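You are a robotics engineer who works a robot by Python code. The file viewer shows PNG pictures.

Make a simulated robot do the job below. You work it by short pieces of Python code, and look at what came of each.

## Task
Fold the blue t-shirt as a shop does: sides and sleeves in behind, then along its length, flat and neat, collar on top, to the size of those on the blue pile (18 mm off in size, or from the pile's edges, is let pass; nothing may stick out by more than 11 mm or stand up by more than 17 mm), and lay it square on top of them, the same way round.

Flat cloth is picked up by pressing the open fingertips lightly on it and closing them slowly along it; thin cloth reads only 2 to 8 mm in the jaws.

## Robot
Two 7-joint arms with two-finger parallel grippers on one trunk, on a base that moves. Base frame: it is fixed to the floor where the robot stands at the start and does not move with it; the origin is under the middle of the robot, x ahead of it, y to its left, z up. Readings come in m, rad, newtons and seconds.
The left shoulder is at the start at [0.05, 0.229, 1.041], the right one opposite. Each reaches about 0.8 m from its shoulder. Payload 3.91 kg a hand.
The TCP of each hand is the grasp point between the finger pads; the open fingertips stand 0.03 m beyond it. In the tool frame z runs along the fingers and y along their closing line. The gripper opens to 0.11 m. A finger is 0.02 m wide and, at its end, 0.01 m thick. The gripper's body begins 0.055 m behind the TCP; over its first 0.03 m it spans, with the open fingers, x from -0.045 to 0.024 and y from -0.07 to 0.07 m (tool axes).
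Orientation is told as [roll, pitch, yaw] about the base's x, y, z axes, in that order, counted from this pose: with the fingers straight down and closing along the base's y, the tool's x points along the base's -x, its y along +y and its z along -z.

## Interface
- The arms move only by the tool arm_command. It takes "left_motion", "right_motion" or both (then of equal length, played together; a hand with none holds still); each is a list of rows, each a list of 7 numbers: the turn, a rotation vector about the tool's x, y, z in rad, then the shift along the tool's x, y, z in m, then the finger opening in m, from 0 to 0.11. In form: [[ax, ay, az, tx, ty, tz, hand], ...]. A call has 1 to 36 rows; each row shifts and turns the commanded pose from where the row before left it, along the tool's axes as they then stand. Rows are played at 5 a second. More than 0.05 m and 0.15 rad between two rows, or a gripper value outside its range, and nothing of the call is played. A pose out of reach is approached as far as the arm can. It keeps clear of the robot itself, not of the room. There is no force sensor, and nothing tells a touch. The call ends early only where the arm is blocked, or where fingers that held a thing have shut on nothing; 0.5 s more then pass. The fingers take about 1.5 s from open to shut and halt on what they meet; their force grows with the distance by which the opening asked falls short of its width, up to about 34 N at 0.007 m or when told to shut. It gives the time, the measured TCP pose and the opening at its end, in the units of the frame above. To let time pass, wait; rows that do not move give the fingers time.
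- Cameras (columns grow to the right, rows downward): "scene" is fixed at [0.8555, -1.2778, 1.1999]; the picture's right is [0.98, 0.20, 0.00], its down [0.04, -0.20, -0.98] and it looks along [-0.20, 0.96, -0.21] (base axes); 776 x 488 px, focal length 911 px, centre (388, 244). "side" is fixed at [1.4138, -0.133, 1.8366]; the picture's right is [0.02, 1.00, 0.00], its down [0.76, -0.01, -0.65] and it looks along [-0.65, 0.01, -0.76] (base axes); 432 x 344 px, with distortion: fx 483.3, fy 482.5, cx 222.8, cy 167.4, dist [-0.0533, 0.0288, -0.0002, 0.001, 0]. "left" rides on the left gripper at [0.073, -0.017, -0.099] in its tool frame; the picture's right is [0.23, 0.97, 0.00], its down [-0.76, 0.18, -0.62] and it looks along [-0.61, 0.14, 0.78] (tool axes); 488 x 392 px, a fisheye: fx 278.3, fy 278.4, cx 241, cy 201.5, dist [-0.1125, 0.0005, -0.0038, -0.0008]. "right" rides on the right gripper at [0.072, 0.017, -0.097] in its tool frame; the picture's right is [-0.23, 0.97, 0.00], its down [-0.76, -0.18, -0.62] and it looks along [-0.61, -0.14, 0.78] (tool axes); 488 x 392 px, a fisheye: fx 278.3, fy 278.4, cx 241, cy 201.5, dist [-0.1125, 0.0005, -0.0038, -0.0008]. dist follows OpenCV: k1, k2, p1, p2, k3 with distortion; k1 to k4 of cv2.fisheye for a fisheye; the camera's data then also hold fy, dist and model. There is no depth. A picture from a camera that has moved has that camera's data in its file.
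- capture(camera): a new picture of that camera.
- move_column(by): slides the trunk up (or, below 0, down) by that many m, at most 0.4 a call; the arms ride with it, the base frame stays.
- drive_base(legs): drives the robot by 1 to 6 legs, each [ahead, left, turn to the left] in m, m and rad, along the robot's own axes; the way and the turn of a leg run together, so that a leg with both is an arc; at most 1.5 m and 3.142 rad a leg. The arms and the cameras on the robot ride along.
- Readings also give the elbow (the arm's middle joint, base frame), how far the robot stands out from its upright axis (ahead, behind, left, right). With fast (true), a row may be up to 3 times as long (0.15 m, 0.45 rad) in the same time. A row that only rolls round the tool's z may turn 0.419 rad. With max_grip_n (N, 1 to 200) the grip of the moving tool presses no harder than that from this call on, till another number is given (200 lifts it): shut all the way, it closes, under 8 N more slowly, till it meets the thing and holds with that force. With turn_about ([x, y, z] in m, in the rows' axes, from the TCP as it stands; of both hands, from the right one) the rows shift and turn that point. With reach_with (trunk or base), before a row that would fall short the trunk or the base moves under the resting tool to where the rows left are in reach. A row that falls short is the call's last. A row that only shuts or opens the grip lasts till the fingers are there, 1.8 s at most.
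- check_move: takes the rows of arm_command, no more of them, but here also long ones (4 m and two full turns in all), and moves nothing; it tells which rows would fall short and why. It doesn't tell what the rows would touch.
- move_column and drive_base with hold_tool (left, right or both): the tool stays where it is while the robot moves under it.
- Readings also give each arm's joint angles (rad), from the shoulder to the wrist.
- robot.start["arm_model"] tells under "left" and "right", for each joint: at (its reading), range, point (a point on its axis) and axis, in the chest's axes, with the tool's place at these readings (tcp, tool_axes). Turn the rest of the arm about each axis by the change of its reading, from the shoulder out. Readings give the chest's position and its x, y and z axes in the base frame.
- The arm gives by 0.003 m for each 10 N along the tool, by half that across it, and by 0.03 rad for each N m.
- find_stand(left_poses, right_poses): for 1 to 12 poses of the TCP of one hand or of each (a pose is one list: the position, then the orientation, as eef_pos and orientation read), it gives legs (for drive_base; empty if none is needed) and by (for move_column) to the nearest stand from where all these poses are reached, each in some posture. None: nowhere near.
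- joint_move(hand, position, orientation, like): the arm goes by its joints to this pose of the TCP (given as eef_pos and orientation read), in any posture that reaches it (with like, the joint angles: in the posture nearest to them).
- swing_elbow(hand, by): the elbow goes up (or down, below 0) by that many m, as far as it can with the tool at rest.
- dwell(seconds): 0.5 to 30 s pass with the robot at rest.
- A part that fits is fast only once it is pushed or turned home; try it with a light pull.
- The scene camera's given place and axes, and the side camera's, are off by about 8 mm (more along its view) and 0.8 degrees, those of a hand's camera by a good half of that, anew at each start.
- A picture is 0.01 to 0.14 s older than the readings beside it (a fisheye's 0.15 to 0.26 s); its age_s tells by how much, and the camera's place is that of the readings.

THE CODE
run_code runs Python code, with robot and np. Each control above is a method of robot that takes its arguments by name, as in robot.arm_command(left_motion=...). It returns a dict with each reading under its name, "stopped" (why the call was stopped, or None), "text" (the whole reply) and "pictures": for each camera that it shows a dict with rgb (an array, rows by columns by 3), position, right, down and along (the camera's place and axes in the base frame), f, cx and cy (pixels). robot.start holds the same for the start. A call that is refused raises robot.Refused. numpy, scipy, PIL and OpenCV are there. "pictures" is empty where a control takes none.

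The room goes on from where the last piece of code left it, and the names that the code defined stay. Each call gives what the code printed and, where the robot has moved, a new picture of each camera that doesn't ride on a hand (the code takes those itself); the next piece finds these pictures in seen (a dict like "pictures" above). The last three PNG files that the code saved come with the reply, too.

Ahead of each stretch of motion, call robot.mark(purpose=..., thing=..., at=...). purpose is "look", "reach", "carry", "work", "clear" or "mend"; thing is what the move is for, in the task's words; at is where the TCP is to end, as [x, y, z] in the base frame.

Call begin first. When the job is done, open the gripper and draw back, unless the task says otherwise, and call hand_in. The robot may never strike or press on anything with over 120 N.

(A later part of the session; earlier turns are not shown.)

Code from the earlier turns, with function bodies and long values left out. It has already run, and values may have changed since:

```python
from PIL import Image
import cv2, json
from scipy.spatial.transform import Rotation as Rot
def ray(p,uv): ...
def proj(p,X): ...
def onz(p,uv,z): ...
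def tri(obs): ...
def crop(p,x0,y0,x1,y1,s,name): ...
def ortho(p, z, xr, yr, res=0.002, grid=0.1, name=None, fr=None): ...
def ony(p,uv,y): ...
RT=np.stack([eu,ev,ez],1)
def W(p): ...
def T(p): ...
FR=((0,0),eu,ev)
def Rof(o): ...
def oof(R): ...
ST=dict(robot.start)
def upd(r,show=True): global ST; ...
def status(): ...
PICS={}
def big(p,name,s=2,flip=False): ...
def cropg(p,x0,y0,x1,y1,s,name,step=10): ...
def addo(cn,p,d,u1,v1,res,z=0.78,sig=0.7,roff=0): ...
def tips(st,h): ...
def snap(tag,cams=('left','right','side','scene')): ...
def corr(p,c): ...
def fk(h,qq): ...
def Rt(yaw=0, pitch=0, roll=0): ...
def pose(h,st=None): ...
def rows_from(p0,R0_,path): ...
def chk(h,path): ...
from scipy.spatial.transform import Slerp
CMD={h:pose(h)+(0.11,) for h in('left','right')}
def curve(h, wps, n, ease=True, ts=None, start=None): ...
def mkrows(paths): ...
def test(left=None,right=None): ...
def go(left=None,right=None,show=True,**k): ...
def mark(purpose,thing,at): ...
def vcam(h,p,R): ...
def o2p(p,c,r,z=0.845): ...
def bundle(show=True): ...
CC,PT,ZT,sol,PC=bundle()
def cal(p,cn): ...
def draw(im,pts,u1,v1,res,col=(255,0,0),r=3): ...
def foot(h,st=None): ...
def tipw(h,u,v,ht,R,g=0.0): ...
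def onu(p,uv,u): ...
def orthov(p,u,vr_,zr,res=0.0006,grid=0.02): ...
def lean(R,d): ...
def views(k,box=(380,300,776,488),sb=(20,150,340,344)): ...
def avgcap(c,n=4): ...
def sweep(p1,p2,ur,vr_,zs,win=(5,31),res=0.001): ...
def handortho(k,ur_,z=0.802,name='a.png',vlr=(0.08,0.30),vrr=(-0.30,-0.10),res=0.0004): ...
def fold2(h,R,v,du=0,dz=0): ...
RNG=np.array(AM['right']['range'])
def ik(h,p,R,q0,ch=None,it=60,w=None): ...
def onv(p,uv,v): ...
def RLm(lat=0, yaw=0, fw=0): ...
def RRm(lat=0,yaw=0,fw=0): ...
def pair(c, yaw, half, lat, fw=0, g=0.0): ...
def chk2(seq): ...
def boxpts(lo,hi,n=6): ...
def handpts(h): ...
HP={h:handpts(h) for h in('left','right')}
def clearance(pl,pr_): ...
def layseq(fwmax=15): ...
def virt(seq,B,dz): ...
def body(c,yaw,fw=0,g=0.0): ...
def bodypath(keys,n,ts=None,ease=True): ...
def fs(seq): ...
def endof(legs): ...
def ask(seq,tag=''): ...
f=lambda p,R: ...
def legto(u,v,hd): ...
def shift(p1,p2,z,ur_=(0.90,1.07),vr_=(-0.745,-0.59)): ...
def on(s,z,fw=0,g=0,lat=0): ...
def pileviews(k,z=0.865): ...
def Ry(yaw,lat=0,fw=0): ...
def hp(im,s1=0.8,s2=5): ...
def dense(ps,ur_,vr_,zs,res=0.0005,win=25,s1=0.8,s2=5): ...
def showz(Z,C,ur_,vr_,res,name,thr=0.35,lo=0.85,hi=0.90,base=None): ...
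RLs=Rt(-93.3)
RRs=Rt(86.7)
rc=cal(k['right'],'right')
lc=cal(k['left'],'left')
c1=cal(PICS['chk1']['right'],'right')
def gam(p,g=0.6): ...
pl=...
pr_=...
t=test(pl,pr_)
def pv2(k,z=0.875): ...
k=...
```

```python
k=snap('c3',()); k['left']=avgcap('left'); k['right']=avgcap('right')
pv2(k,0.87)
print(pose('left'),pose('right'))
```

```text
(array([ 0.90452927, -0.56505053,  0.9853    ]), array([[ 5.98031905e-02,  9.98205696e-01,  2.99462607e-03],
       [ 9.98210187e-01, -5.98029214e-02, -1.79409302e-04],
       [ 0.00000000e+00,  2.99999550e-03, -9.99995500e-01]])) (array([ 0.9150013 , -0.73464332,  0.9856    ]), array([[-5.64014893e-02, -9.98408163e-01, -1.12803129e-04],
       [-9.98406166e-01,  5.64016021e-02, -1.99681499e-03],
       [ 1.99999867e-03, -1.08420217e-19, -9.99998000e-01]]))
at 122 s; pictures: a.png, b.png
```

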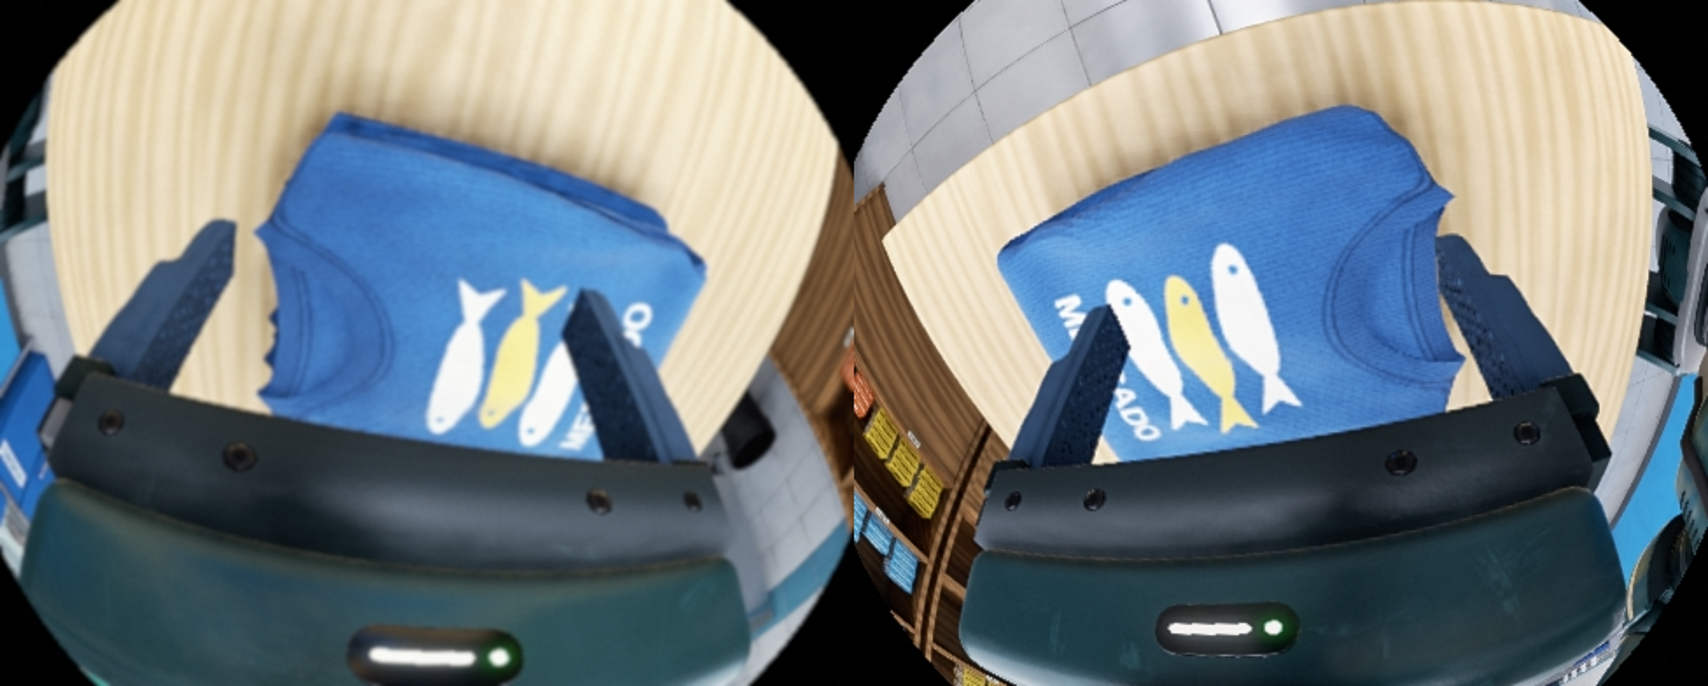

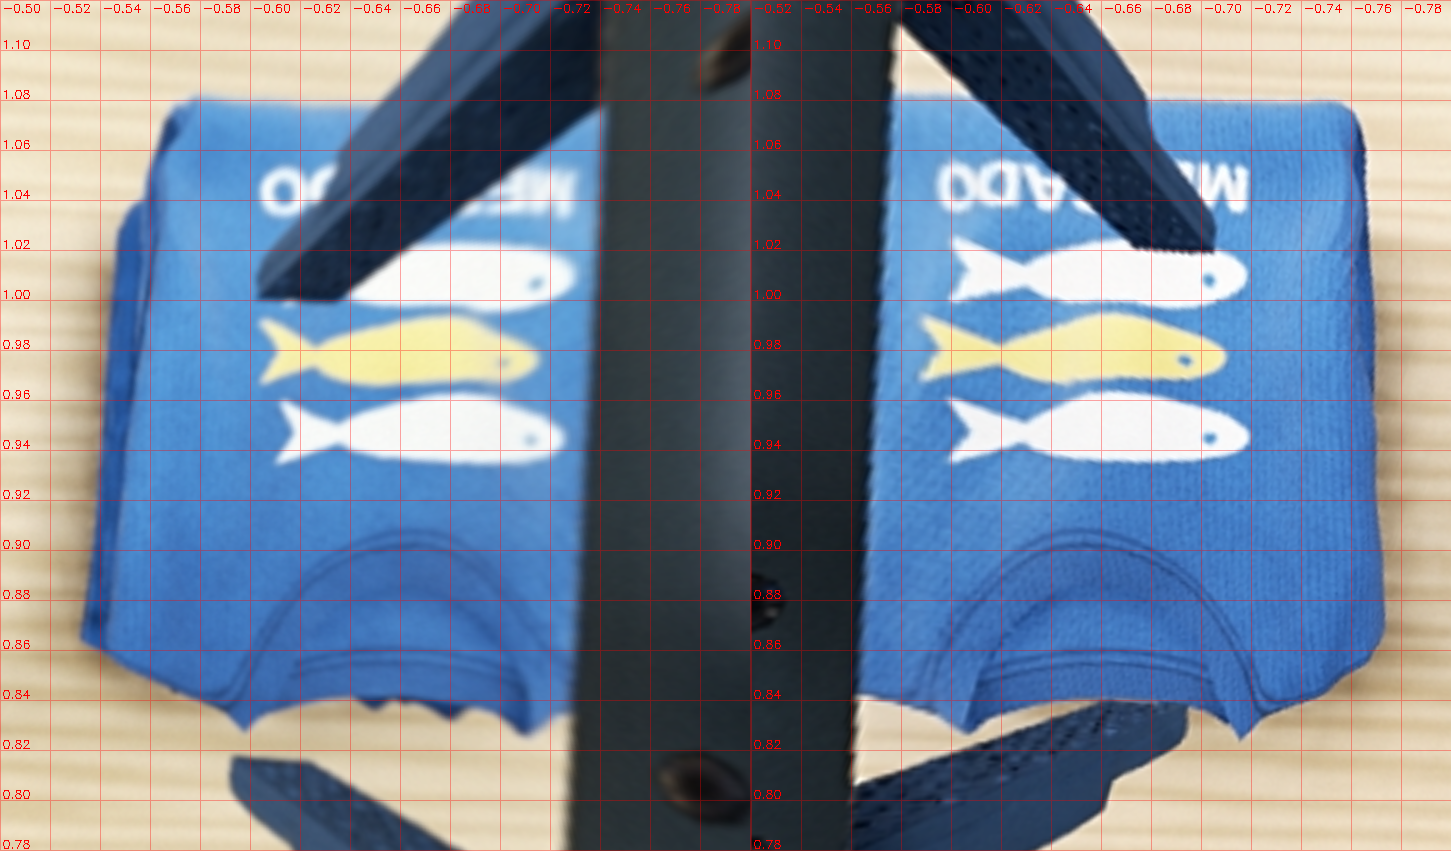

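```python
for t,v in PICS.items(): print(t,[c for c in v if c!='st'], v.get('st',{}).get('time') if 'st' in v else '')
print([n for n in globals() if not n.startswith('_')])
s0=robot.start['pictures']
print(s0.keys())
p=s0['side']
try: p=cal(p,'side')
except Exception as e: print(e)
ortho(p,0.80,(0.55,1.32),(-0.6,0.36),res=0.001,fr=FR,grid=0.05,name='a.png');
```

```text
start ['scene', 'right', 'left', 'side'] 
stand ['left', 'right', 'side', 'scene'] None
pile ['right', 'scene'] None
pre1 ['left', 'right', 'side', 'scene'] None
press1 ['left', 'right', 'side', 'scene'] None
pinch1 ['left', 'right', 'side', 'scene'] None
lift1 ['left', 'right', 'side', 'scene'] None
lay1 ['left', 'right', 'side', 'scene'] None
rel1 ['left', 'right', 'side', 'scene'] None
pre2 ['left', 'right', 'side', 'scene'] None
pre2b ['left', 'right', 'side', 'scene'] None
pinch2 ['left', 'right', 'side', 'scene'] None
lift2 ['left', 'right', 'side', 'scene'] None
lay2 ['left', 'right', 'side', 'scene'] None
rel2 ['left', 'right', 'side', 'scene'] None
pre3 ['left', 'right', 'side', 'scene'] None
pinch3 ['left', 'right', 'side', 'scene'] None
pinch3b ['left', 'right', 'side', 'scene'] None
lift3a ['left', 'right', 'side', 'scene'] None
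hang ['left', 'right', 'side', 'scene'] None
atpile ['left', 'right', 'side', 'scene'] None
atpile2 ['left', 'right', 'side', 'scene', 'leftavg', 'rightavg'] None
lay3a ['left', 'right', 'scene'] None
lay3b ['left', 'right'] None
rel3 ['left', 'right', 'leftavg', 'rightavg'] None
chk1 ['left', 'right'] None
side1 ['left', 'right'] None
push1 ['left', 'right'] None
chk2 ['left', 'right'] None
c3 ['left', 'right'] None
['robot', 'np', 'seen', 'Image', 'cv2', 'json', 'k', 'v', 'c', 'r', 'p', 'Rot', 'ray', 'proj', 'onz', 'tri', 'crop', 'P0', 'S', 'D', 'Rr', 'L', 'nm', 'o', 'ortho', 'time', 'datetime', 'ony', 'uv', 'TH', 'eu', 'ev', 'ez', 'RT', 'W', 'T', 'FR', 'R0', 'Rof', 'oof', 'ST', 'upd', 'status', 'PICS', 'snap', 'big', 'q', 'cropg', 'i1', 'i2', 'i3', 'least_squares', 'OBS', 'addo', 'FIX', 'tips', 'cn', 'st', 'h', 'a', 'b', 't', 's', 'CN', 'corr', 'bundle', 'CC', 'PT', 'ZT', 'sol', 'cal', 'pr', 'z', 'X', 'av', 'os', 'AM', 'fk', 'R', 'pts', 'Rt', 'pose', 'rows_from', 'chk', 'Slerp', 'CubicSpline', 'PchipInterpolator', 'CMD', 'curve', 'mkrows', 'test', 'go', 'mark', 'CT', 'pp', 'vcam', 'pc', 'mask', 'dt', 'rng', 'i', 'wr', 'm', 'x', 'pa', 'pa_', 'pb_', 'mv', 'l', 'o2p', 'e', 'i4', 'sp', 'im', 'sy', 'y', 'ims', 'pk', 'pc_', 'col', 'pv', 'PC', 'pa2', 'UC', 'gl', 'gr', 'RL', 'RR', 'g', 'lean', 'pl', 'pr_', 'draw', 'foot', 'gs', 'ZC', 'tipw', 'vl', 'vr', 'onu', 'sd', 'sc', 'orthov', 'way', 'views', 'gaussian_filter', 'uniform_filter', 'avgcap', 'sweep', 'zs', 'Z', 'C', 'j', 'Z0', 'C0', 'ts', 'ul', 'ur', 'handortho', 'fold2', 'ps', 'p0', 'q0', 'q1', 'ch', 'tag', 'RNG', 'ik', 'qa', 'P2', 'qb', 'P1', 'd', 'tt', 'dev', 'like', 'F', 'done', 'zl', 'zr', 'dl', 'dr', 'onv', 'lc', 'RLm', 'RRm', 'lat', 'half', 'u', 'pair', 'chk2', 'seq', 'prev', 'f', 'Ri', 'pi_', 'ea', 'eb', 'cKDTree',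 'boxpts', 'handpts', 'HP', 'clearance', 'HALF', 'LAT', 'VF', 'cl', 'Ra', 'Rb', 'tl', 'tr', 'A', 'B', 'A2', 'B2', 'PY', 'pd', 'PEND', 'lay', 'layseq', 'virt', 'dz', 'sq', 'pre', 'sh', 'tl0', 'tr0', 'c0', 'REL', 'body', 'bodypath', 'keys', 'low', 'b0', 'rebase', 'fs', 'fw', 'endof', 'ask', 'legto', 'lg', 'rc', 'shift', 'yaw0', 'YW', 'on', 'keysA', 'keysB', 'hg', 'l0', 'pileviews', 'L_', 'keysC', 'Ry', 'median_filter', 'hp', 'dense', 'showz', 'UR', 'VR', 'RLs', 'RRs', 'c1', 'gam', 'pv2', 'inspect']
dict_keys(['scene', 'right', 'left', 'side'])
at 122 s; pictures: a.png
```

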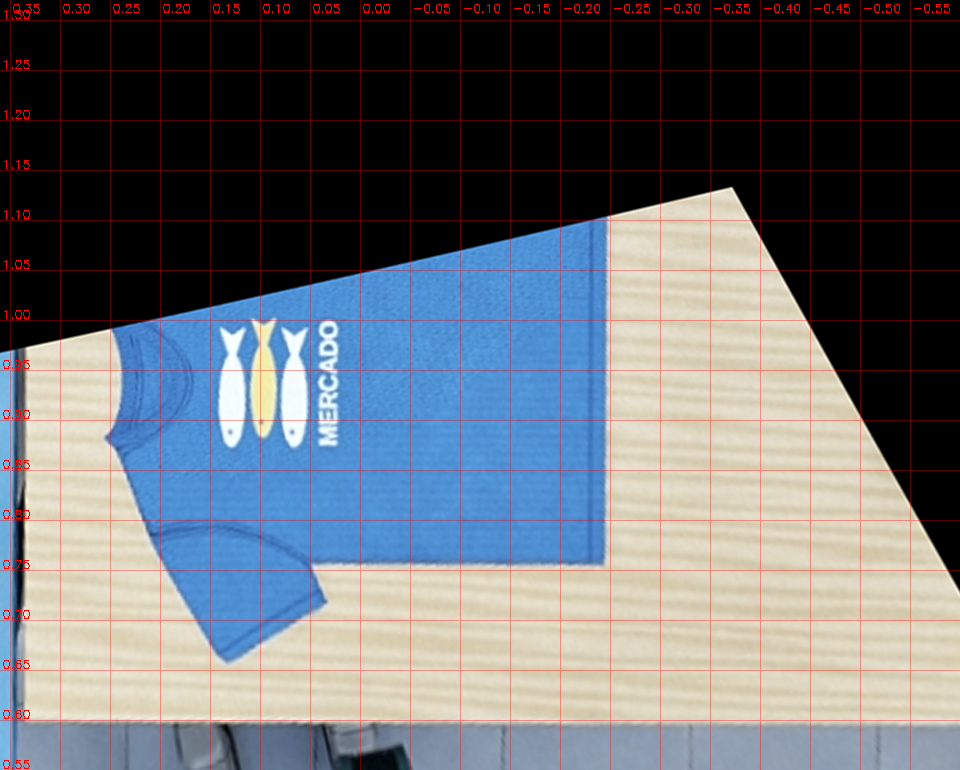

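```python
def grid_(tags,name,sc=1.6,g=None):
    rows=[]
    for t in tags:
        ims=[PICS[t][c]['rgb'] for c in ('left','right')]
        rows.append(np.hstack(ims))
    im=np.vstack(rows)
    Image.fromarray(im).resize((int(im.shape[1]*sc),int(im.shape[0]*sc)),Image.BICUBIC).save(name)
grid_(['side1','push1'],'a.png')
grid_(['lay3a','lay3b'],'b.png')
im=np.vstack([PICS['hang']['scene']['rgb'],PICS['lift3a']['scene']['rgb']])
Image.fromarray(im).resize((int(im.shape[1]*1.4),int(im.shape[0]*1.4)),Image.BICUBIC).save('c.png')
```

```text
at 122 s; pictures: a.png, b.png, c.png
```

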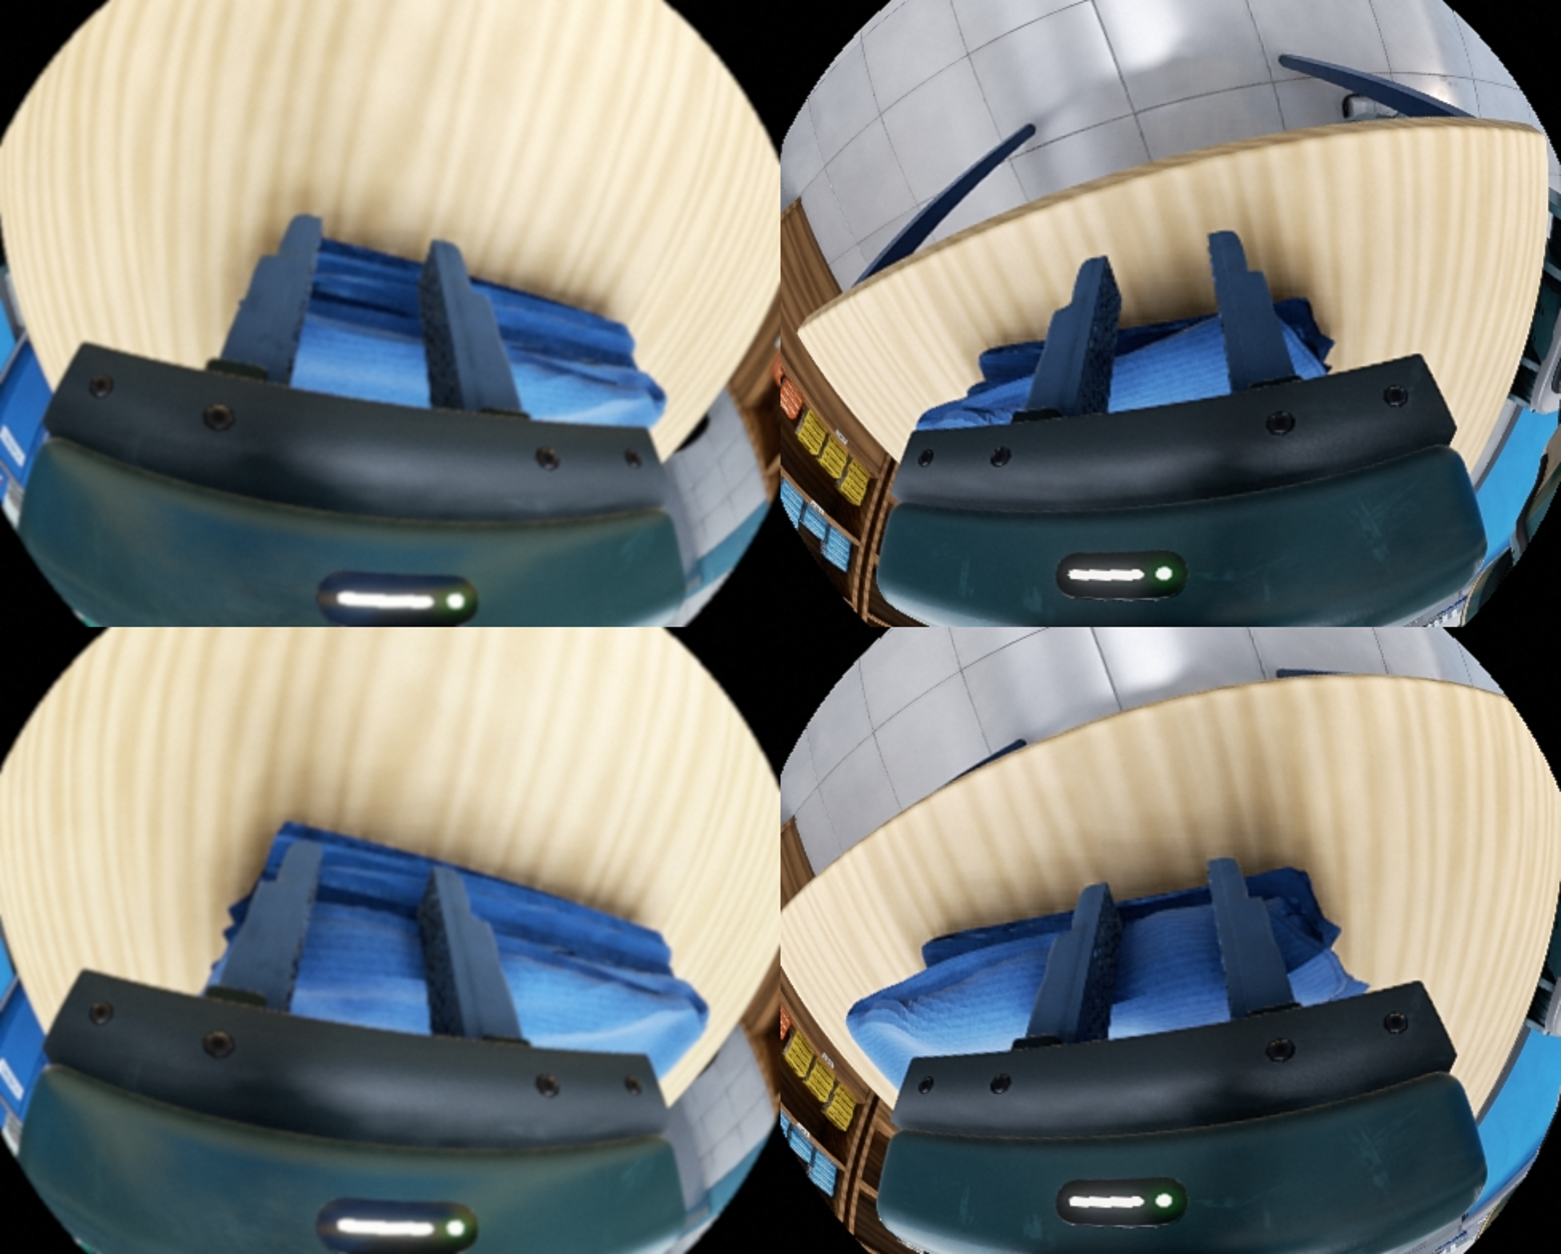

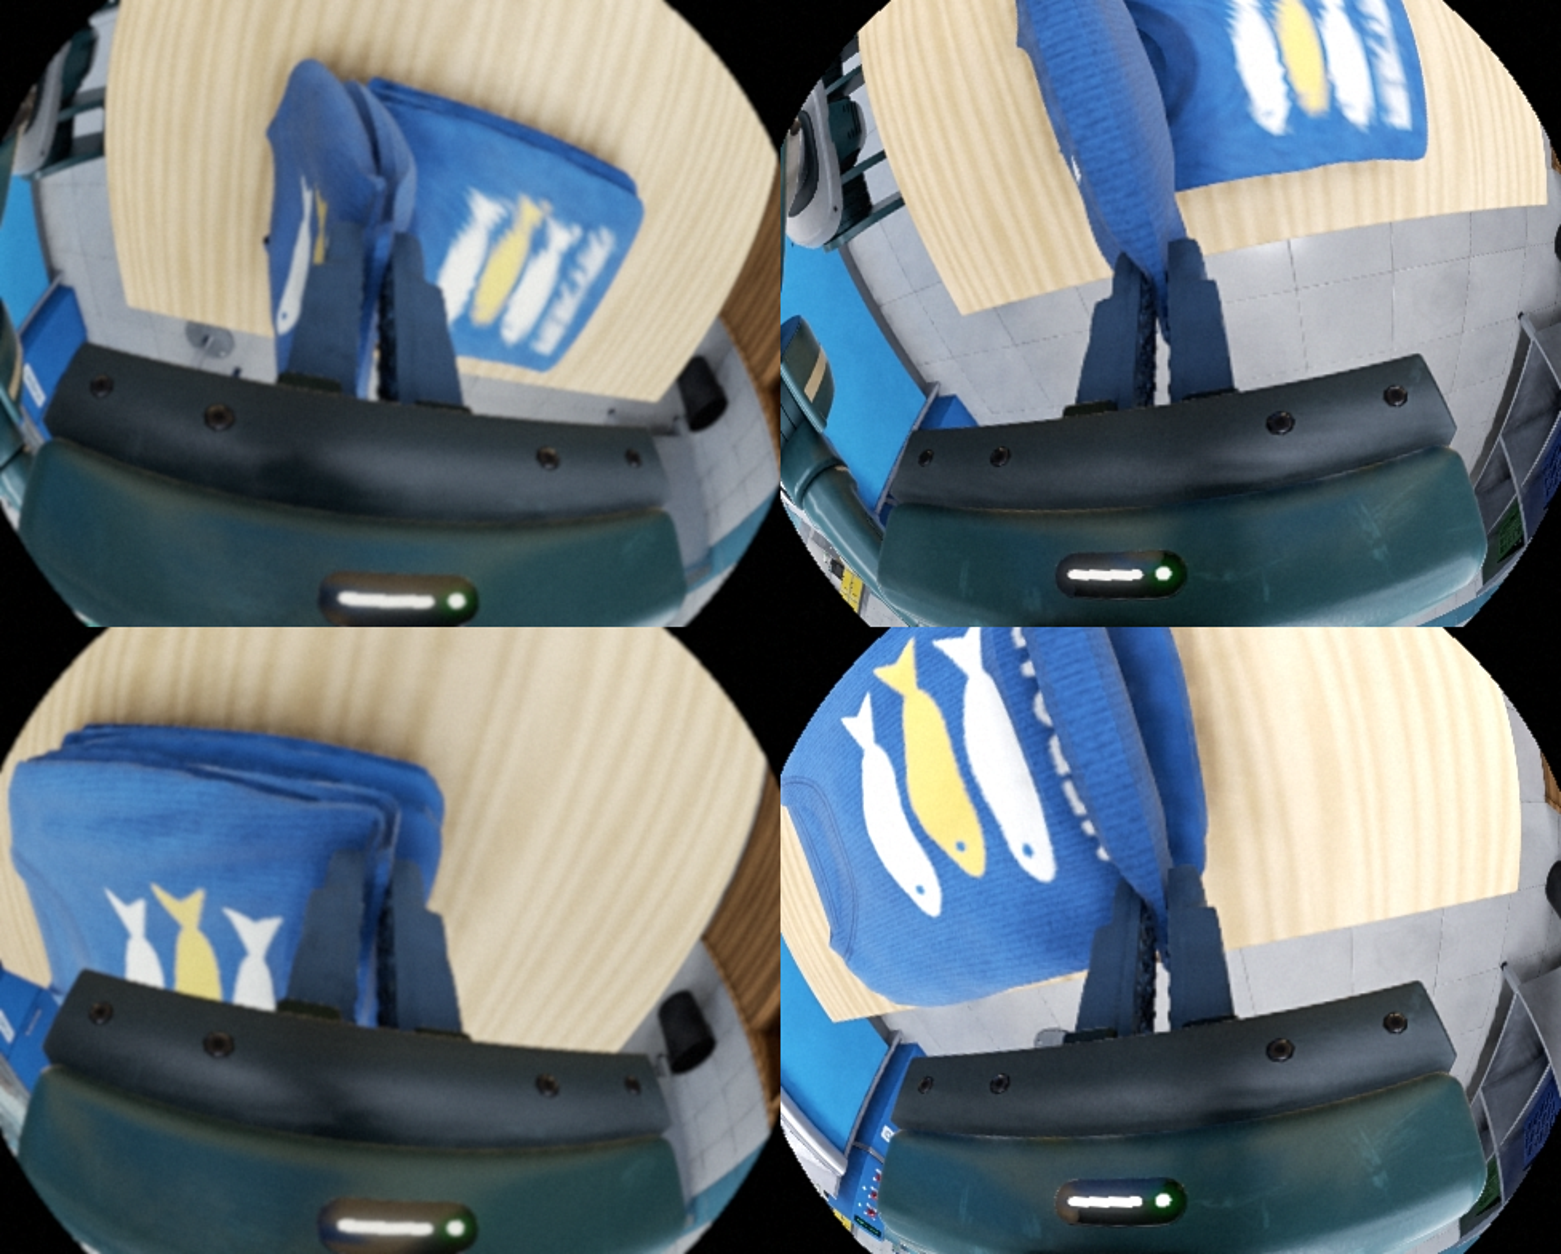

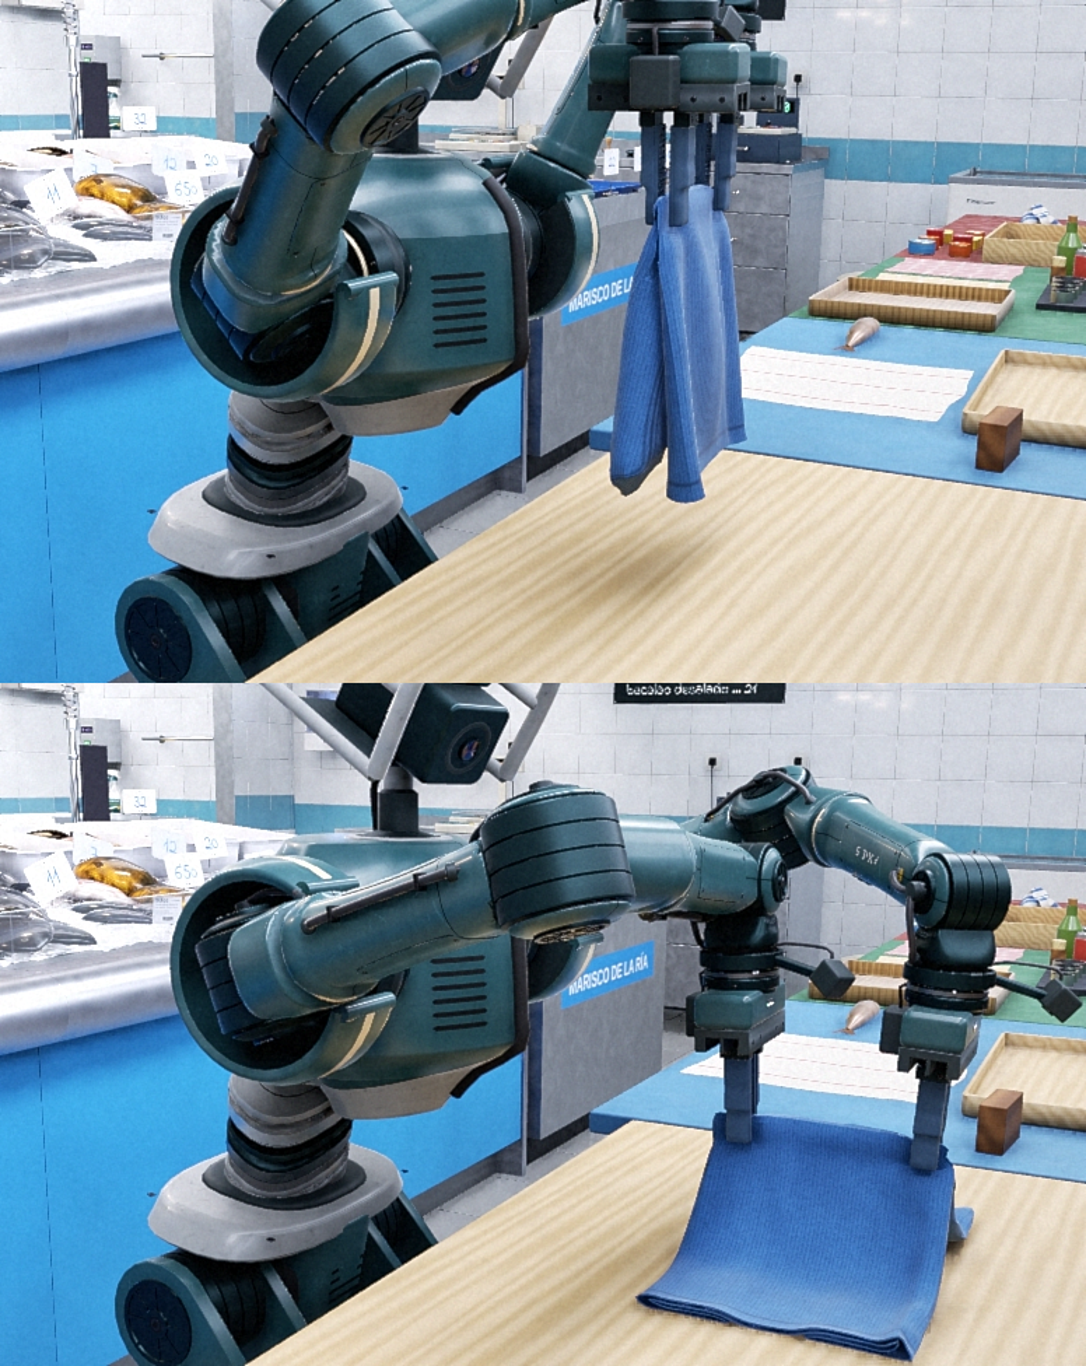

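```python
print(RNG)
print({k:(np.round(v,3) if not isinstance(v,(str,dict,type(None))) else '') for k,v in ST.items() if 'joint' in k or 'elbow' in k})
Rz=lambda d:Rot.from_euler('z',d,degrees=True).as_matrix()
def Rside(t,yaw): return Rz(yaw)@Rt(0,0,90-t)
def clampw(u,v,z,g,t=22,yaw=2.5):
    # pose by the inner tip corner of the lower finger
    R=Rside(t,yaw);n=R[:,1]*np.sign(R[2,1])
    return (np.array([u,v,z])+n*g/2-0.03*R[:,2],R,g)
def room(h,path):
    out=[]
    for p,R,g in path:
        X=p+HP[h]@R.T
        over=(X[:,0]>0.81)&(X[:,0]<1.09)&(X[:,1]>-0.78)&(X[:,1]<-0.53)
        out.append((round(X[:,2].min(),3),round(X[over,2].min(),3) if over.any() else None))
    return out
for t in (22,30):
    pre=clampw(0.895,-0.80,0.848,0.045,t)
    mid=(np.array([0.905,-0.82,0.95]),Slerp([0,1],Rot.from_matrix([RRs,pre[1]]))(0.65).as_matrix(),0.07)
    pr_=curve('right',[mid,pre],22)
    end=clampw(0.90,-0.705,0.87,0.0,t,-12)
    pr2=curve('right',[clampw(0.895,-0.76,0.85,0.03,t),end],10,start=pre)
    print(t,test(right=pr_+pr2));print(room('right',pr_+pr2))
```

```text
[[-1.15192  2.96706]
 [-0.40143  2.56563]
 [-2.56563  2.56563]
 [ 0.03491  2.51327]
 [-2.86234  2.86234]
 [-2.00713  2.00713]
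 [-3.00197  3.00197]]
{'left_joint angles': array([ 2.297,  0.089, -2.075,  1.497, -0.789,  1.307,  2.695]), 'left_elbow': array([ 0.688, -0.474,  1.24 ]), 'right_joint angles': array([ 2.173,  0.695, -1.951,  1.712, -1.122,  1.541,  2.473]), 'right_elbow': array([ 0.46 , -1.086,  1.176]), "left joints allow a turn about the tool's z of": array([ 5.934, -0.698]), "right joints allow a turn about the tool's z of": array([ 0.524, -5.585])}
22 every row is in reach
[(np.float64(0.954), np.float64(0.954)), (np.float64(0.953), np.float64(0.953)), (np.float64(0.95), np.float64(0.95)), (np.float64(0.947), np.float64(0.947)), (np.float64(0.943), np.float64(0.944)), (np.float64(0.938), np.float64(0.941)), (np.float64(0.933), np.float64(0.947)), (np.float64(0.928), np.float64(0.951)), (np.float64(0.923), np.float64(0.95)), (np.float64(0.917), np.float64(0.956)), (np.float64(0.912), np.float64(0.956)), (np.float64(0.906), np.float64(0.954)), (np.float64(0.901), np.float64(0.96)), (np.float64(0.895), np.float64(0.959)), (np.float64(0.888), np.float64(0.946)), (np.float64(0.879), np.float64(0.939)), (np.float64(0.868), np.float64(0.931)), (np.float64(0.857), np.float64(0.921)), (np.float64(0.845), np.float64(0.911)), (np.float64(0.837), np.float64(0.919)), (np.float64(0.83), np.float64(0.913)), (np.float64(0.827), np.float64(0.911)), (np.float64(0.826), np.float64(0.893)), (np.float64(0.824), np.float64(0.857)), (np.float64(0.822), np.float64(0.822)), (np.float64(0.822), np.float64(0.822)), (np.float64(0.822), np.float64(0.822)), (np.float64(0.823), np.float64(0.823)), (np.float64(0.824), np.float64(0.824)), (np.float64(0.825), np.float64(0.825)), (np.float64(0.827), np.float64(0.827)), (np.float64(0.828), np.float64(0.828))]
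30 every row is in reach
[(np.float64(0.954), np.float64(0.954)), (np.float64(0.953), np.float64(0.953)), (np.float64(0.951), np.float64(0.951)), (np.float64(0.948), np.float64(0.948)), (np.float64(0.944), np.float64(0.945)), (np.float64(0.939), np.float64(0.945)), (np.float64(0.934), np.float64(0.948)), (np.float64(0.929), np.float64(0.95)), (np.float64(0.924), np.float64(0.954)), (np.float64(0.919), np.float64(0.953)), (np.float64(0.913), np.float64(0.952)), (np.float64(0.907), np.float64(0.957)), (np.float64(0.902), np.float64(0.956)), (np.float64(0.896), np.float64(0.954)), (np.float64(0.889), np.float64(0.942)), (np.float64(0.88), np.float64(0.935)), (np.float64(0.87), np.float64(0.926)), (np.float64(0.858), np.float64(0.916)), (np.float64(0.847), np.float64(0.906)), (np.float64(0.838), np.float64(0.899)), (np.float64(0.832), np.float64(0.894)), (np.float64(0.829), np.float64(0.891)), (np.float64(0.827), np.float64(0.874)), (np.float64(0.825), np.float64(0.857)), (np.float64(0.824), np.float64(0.824)), (np.float64(0.824), np.float64(0.824)), (np.float64(0.824), np.float64(0.824)), (np.float64(0.825), np.float64(0.825)), (np.float64(0.826), np.float64(0.826)), (np.float64(0.828), np.float64(0.828)), (np.float64(0.83), np.float64(0.83)), (np.float64(0.831), np.float64(0.831))]
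at 122 s; pictures: scene, side
```

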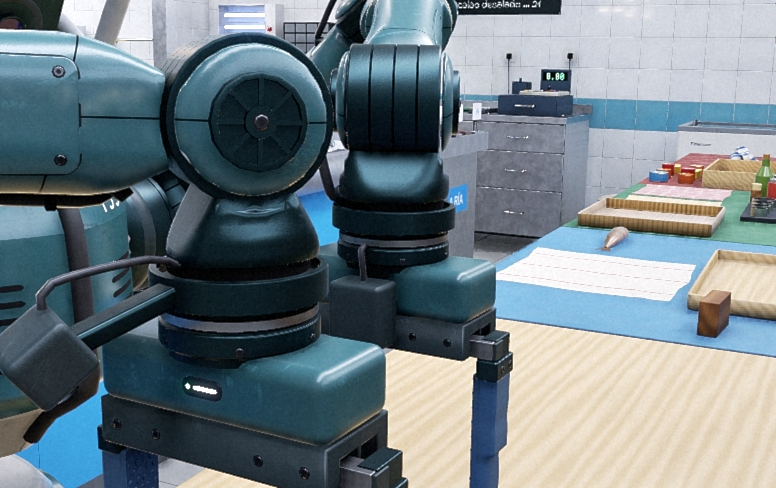

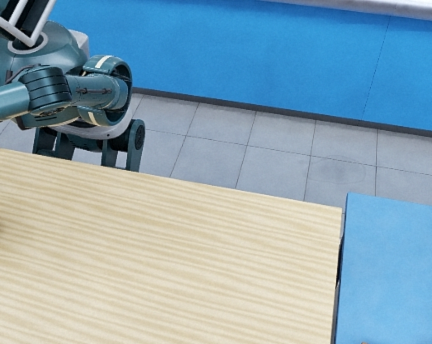

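```python
TS=24
pre=clampw(0.895,-0.797,0.846,0.045,TS)
mid=(np.array([0.905,-0.815,0.945]),Slerp([0,1],Rot.from_matrix([RRs,pre[1]]))(0.62).as_matrix(),0.065)
pr_=curve('right',[mid,pre],20)
print(test(right=pr_), min(clearance([CMD['left']]*20,pr_)))
mark('mend','blue t-shirt, right side fold',pre[0])
r=go(right=pr_)
k=snap('m2pre',('scene',)); k['left']=avgcap('left'); k['right']=avgcap('right')
Image.fromarray(np.hstack([k['left']['rgb'],k['right']['rgb']])).resize((1952,784),Image.BICUBIC).save('a.png')
```

```text
every row is in reach 0.083
t 125.9 stopped None base [ 0.4772 -0.5189] -0.0726 chest [ 0.4742 -0.5155  1.0417]
  left [ 0.9047 -0.5648  0.9849] [  0.2   0.  -93.3] grip 0.1097 q [2.295, 0.089, -2.077, 1.499, -0.791, 1.304, 2.697] elb [ 0.78  -0.299  1.24 ]
  right [ 0.896  -0.8149  0.8789] [66.  -0.1  2.3] grip 0.046 q [1.721, 1.171, -2.047, 1.511, -0.267, 1.262, 2.902] elb [ 0.622 -1.036  1.053]
  err right [0.2 0.4 0.1] mm [ 0.01 -0.11 -0.19]
["right joints allow a turn about the tool's z of: [0.175, -6.109]"]
at 126 s; pictures: scene, side, a.png
```

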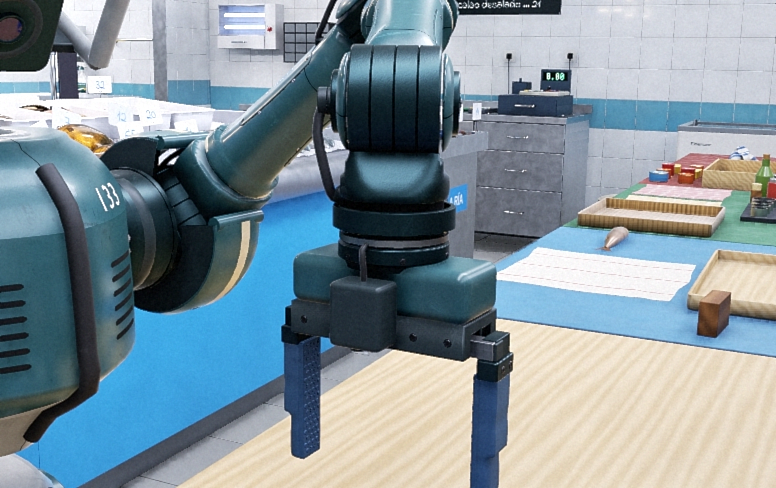

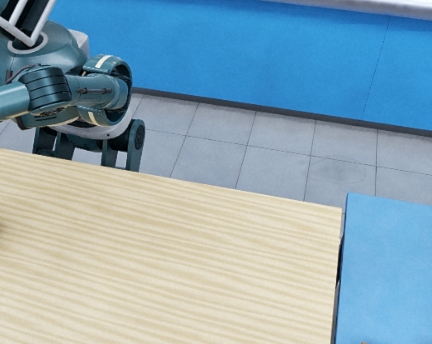

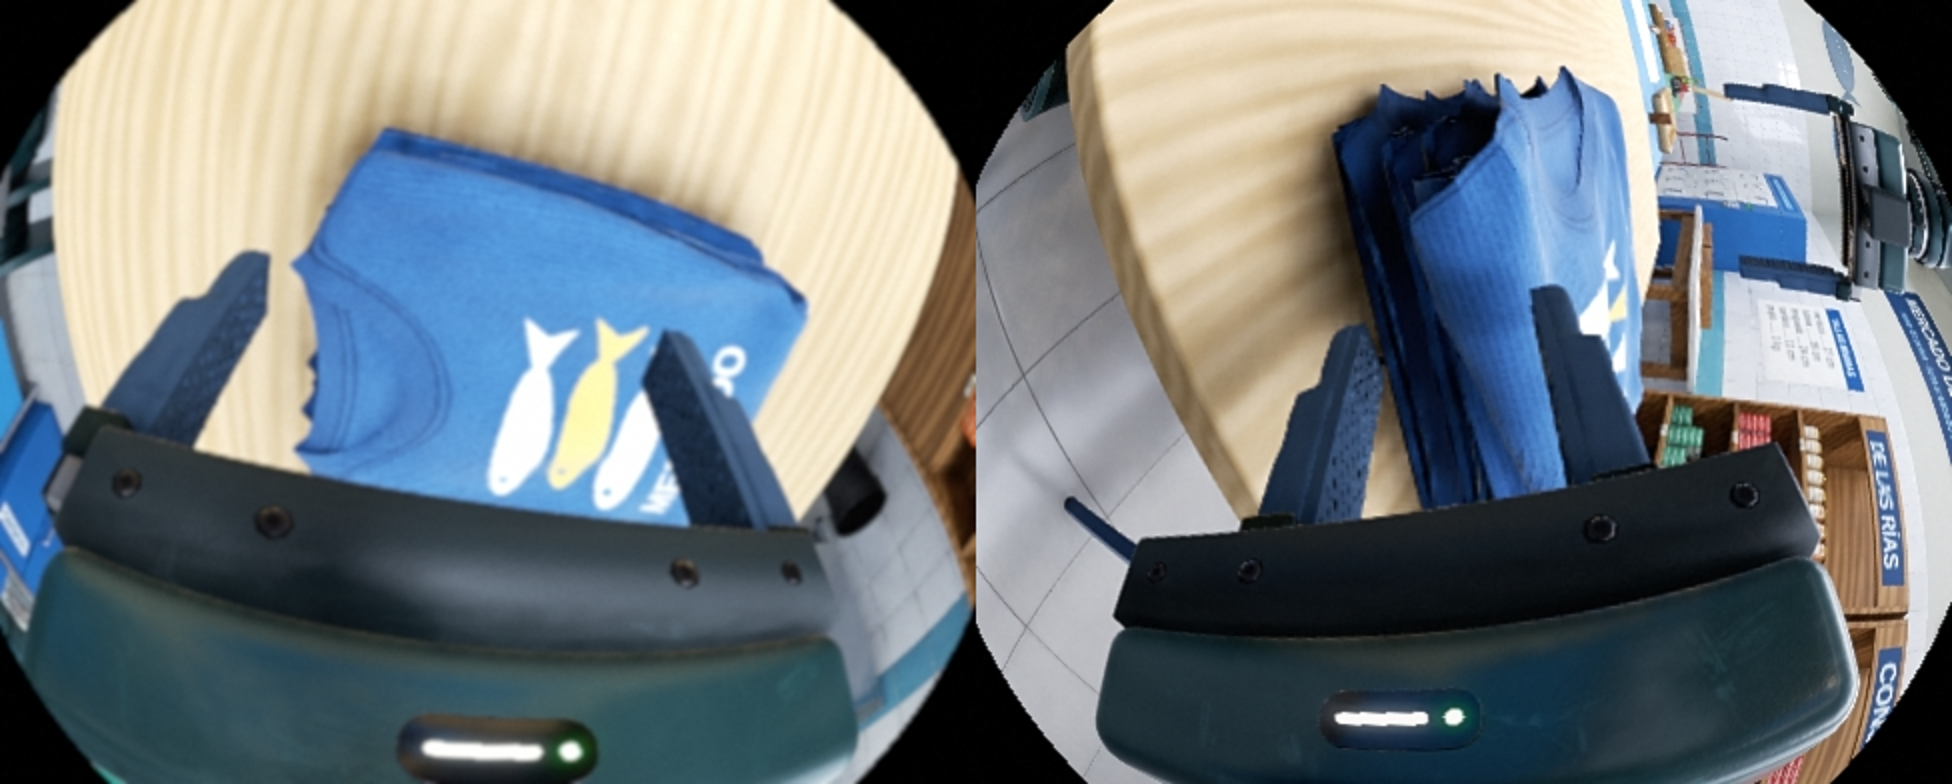

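```python
def rect(p,target,f=900,size=(1100,800),g=0.6,name=None):
    c=p['position'];a=W(target)-c;a/=np.linalg.norm(a);rr=np.cross(a,[0,0,1]);rr/=np.linalg.norm(rr);dd=np.cross(a,rr)
    xs,ys=np.meshgrid(np.arange(size[0])-size[0]/2,np.arange(size[1])-size[1]/2)
    X=c+a+xs[...,None]/f*rr+ys[...,None]/f*dd
    uv=proj(p,X).astype(np.float32);im=cv2.remap(p['rgb'],uv[...,0],uv[...,1],cv2.INTER_CUBIC)
    im=(255*(im/255.)**g).astype(np.uint8)
    q=dict(position=c,right=rr,down=dd,along=a,f=f,cx=size[0]/2,cy=size[1]/2,rgb=np.ascontiguousarray(im))
    if name: Image.fromarray(im).save(name)
    return q
def planev(p,v,ur_,zr,res=0.0002,g=0.6):
    us=np.arange(ur_[1],ur_[0],-res);zs_=np.arange(zr[1],zr[0],-res);U,Zz=np.meshgrid(us,zs_)
    X=np.stack([U,np.full_like(U,v),Zz],-1)@RT.T if False else np.array([W([1,0,0]),W([0,1,0]),[0,0,1]]).T@np.stack([U,np.full_like(U,v),Zz],-1)[...,None]
    uv=proj(p,X[...,0]).astype(np.float32);im=cv2.remap(p['rgb'],uv[...,0],uv[...,1],cv2.INTER_CUBIC);im=np.ascontiguousarray((255*(im/255.)**g).astype(np.uint8))
    for z in np.arange(np.ceil(zr[0]*100)/100,zr[1],0.01):
        y=int((zr[1]-z)/res);cv2.putText(im,'%.2f'%z,(0,y),0,0.45,(255,0,0),1)
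        for u in np.arange(np.ceil(ur_[0]*50)/50,ur_[1],0.02): cv2.circle(im,(int((ur_[1]-u)/res),y),1,(255,0,0),-1)
    for u in np.arange(np.ceil(ur_[0]*50)/50,ur_[1],0.02): cv2.putText(im,'%.2f'%u,(int((ur_[1]-u)/res)-15,12),0,0.45,(255,0,0),1)
    return im[:,::1]
rc=cal(k['right'],'right');print(T(rc['position']))
q=rect(rc,[0.875,-0.75,0.86],f=1100,size=(1400,900),name='a.png')
Image.fromarray(np.vstack([planev(rc,-0.752,(0.80,1.06),(0.79,0.90)),planev(rc,-0.772,(0.80,1.06),(0.79,0.90))])).save('b.png')
```

```text
[ 0.82087867 -0.90421114  0.94072523]
at 126 s; pictures: a.png, b.png
```

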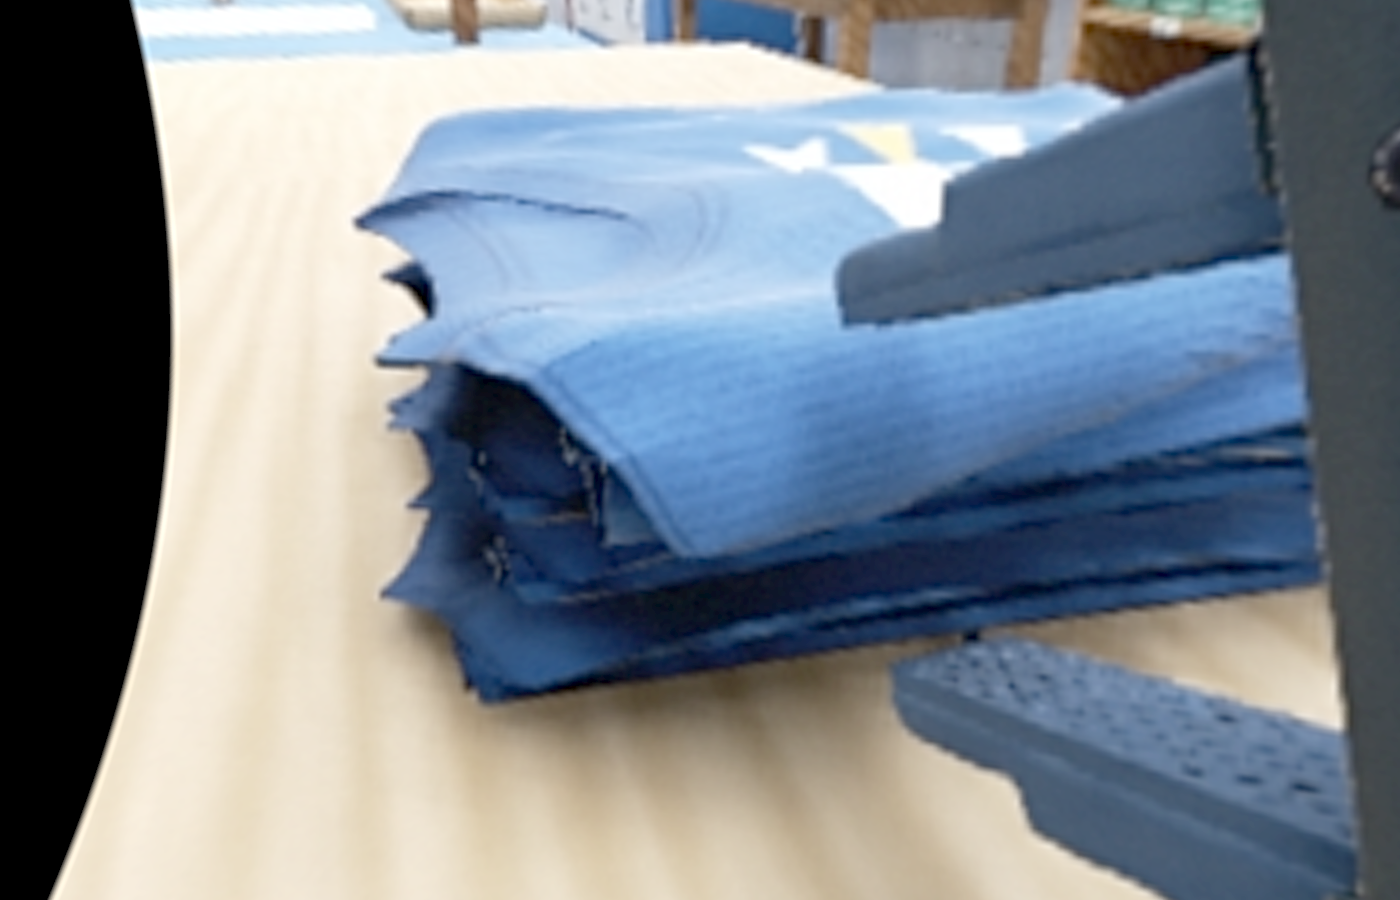

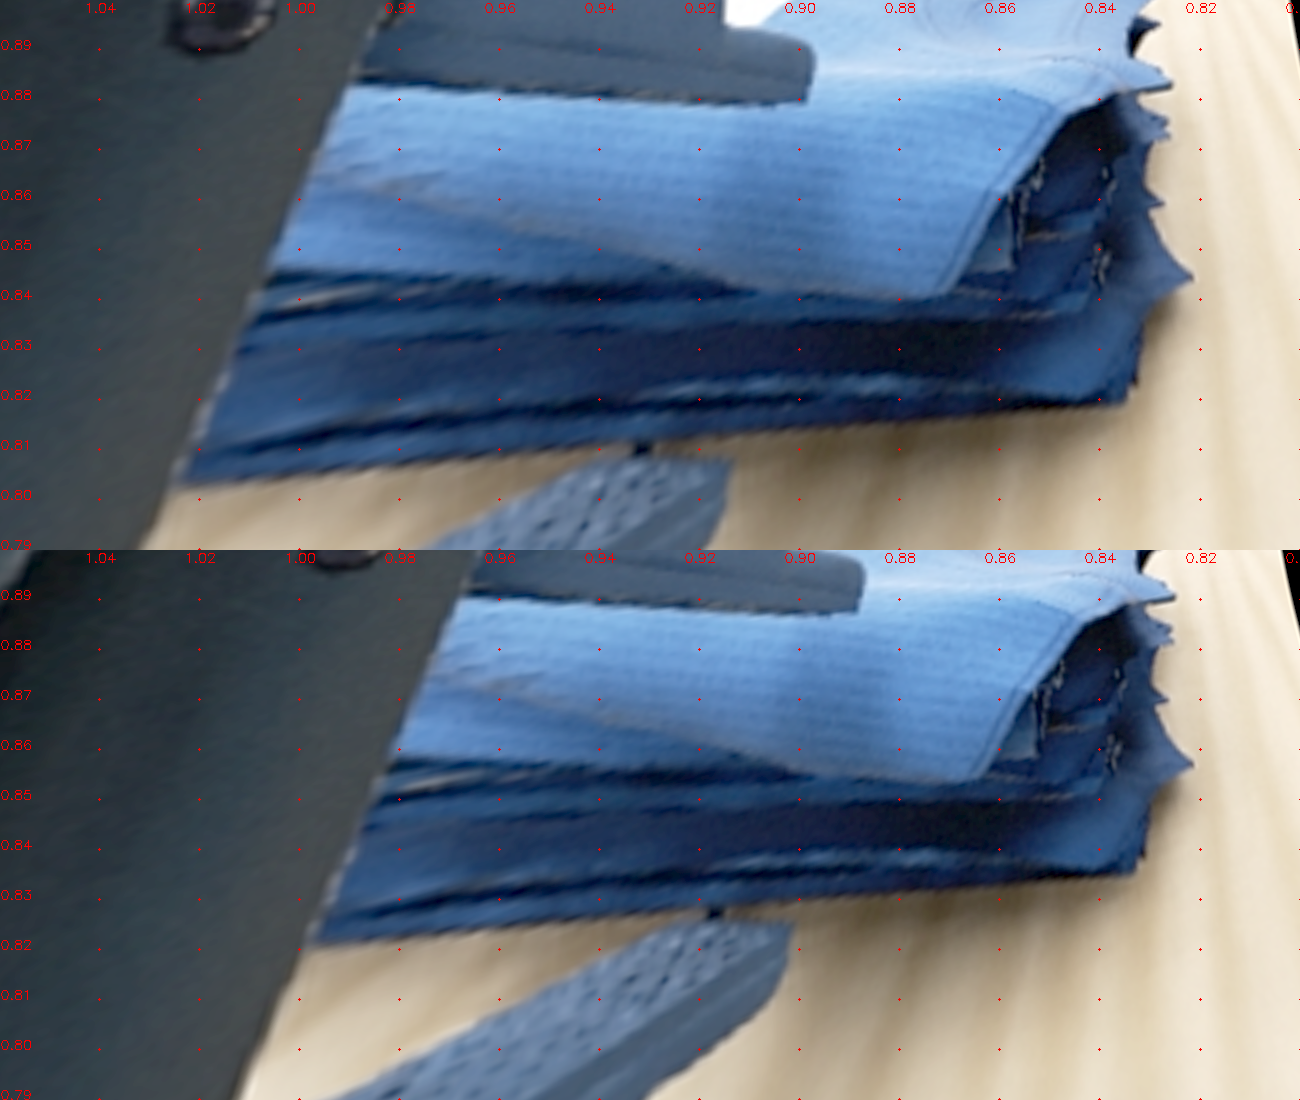

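```python
wps=[clampw(0.895,-0.778,0.839,0.05,TS),clampw(0.895,-0.762,0.841,0.05,TS),clampw(0.895,-0.760,0.858,0.045,TS),clampw(0.895,-0.756,0.872,0.035,TS)]
pr_=curve('right',wps,14)
def ltip(u,v,z,g,R=None):
    R=RLs if R is None else R
    return (np.array([u,v,z])-0.03*R[:,2],R,g)
pl=curve('left',[ltip(0.918,-0.65,0.935,0.08),ltip(0.925,-0.70,0.90,0.06)],14)
print(test(left=pl,right=pr_), clearance(pl,pr_))
end=clampw(0.90,-0.708,0.88,0.0,TS,-11)
pr2=curve('right',[end],6,start=pr_[-1]);pl2=curve('left',[ltip(0.925,-0.665,0.876,0.06)],6,start=pl[-1])
print(test(left=pl+pl2,right=pr_+pr2), clearance(pl2,pr2))
```

```text
every row is in reach [0.194, 0.182, 0.166, 0.149, 0.133, 0.115, 0.097, 0.081, 0.068, 0.054, 0.043, 0.033, 0.027, 0.023]
every row is in reach [0.022, 0.02, 0.019, 0.019, 0.018, 0.016]
at 126 s; pictures: scene, side
```

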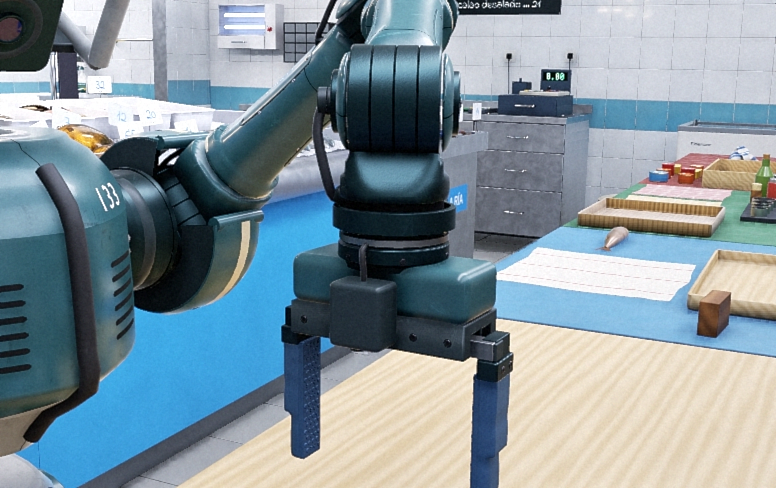

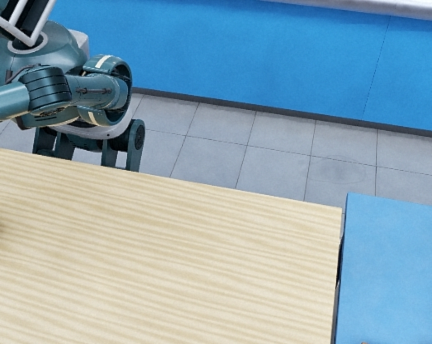

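```python
mark('mend','blue t-shirt, right side fold',pr_[-1][0])
r=go(left=pl,right=pr_)
def look2(tag,tl=(0.92,-0.72,0.875),tr=(0.885,-0.74,0.87),f=900):
    k=snap(tag,()); k['left']=avgcap('left'); k['right']=avgcap('right')
    rect(cal(k['right'],'right'),tr,f=f,size=(1300,800),name='a.png')
    Image.fromarray(gam(k['left'],0.8)['rgb']).resize((1220,980),Image.BICUBIC).save('b.png')
    return k
k=look2('m2scoop')
```

```text
t 129.3 stopped None base [ 0.4772 -0.5189] -0.0726 chest [ 0.4742 -0.5155  1.0417]
  left [ 0.9248 -0.7     0.9297] [  0.    0.1 -93.3] grip 0.061 q [2.046, -0.363, -2.084, 0.902, -0.787, 1.382, 2.653] elb [ 0.788 -0.436  1.163]
  right [ 0.8964 -0.776   0.9   ] [66.1  0.   2.5] grip 0.034 q [1.756, 1.152, -2.021, 1.616, -0.276, 1.171, 2.997] elb [ 0.628 -1.033  1.059]
  err left [-0.2  0.  -0.3] mm [ 0.11 -0.01 -0.01]
  err right [ 0.5  0.3 -0.2] mm [ 0.12  0.01 -0.02]
["left joints allow a turn about the tool's z of: [5.76, -0.349]", "right joints allow a turn about the tool's z of: [0.0, -6.283]"]
at 130 s; pictures: scene, side, a.png, b.png
```

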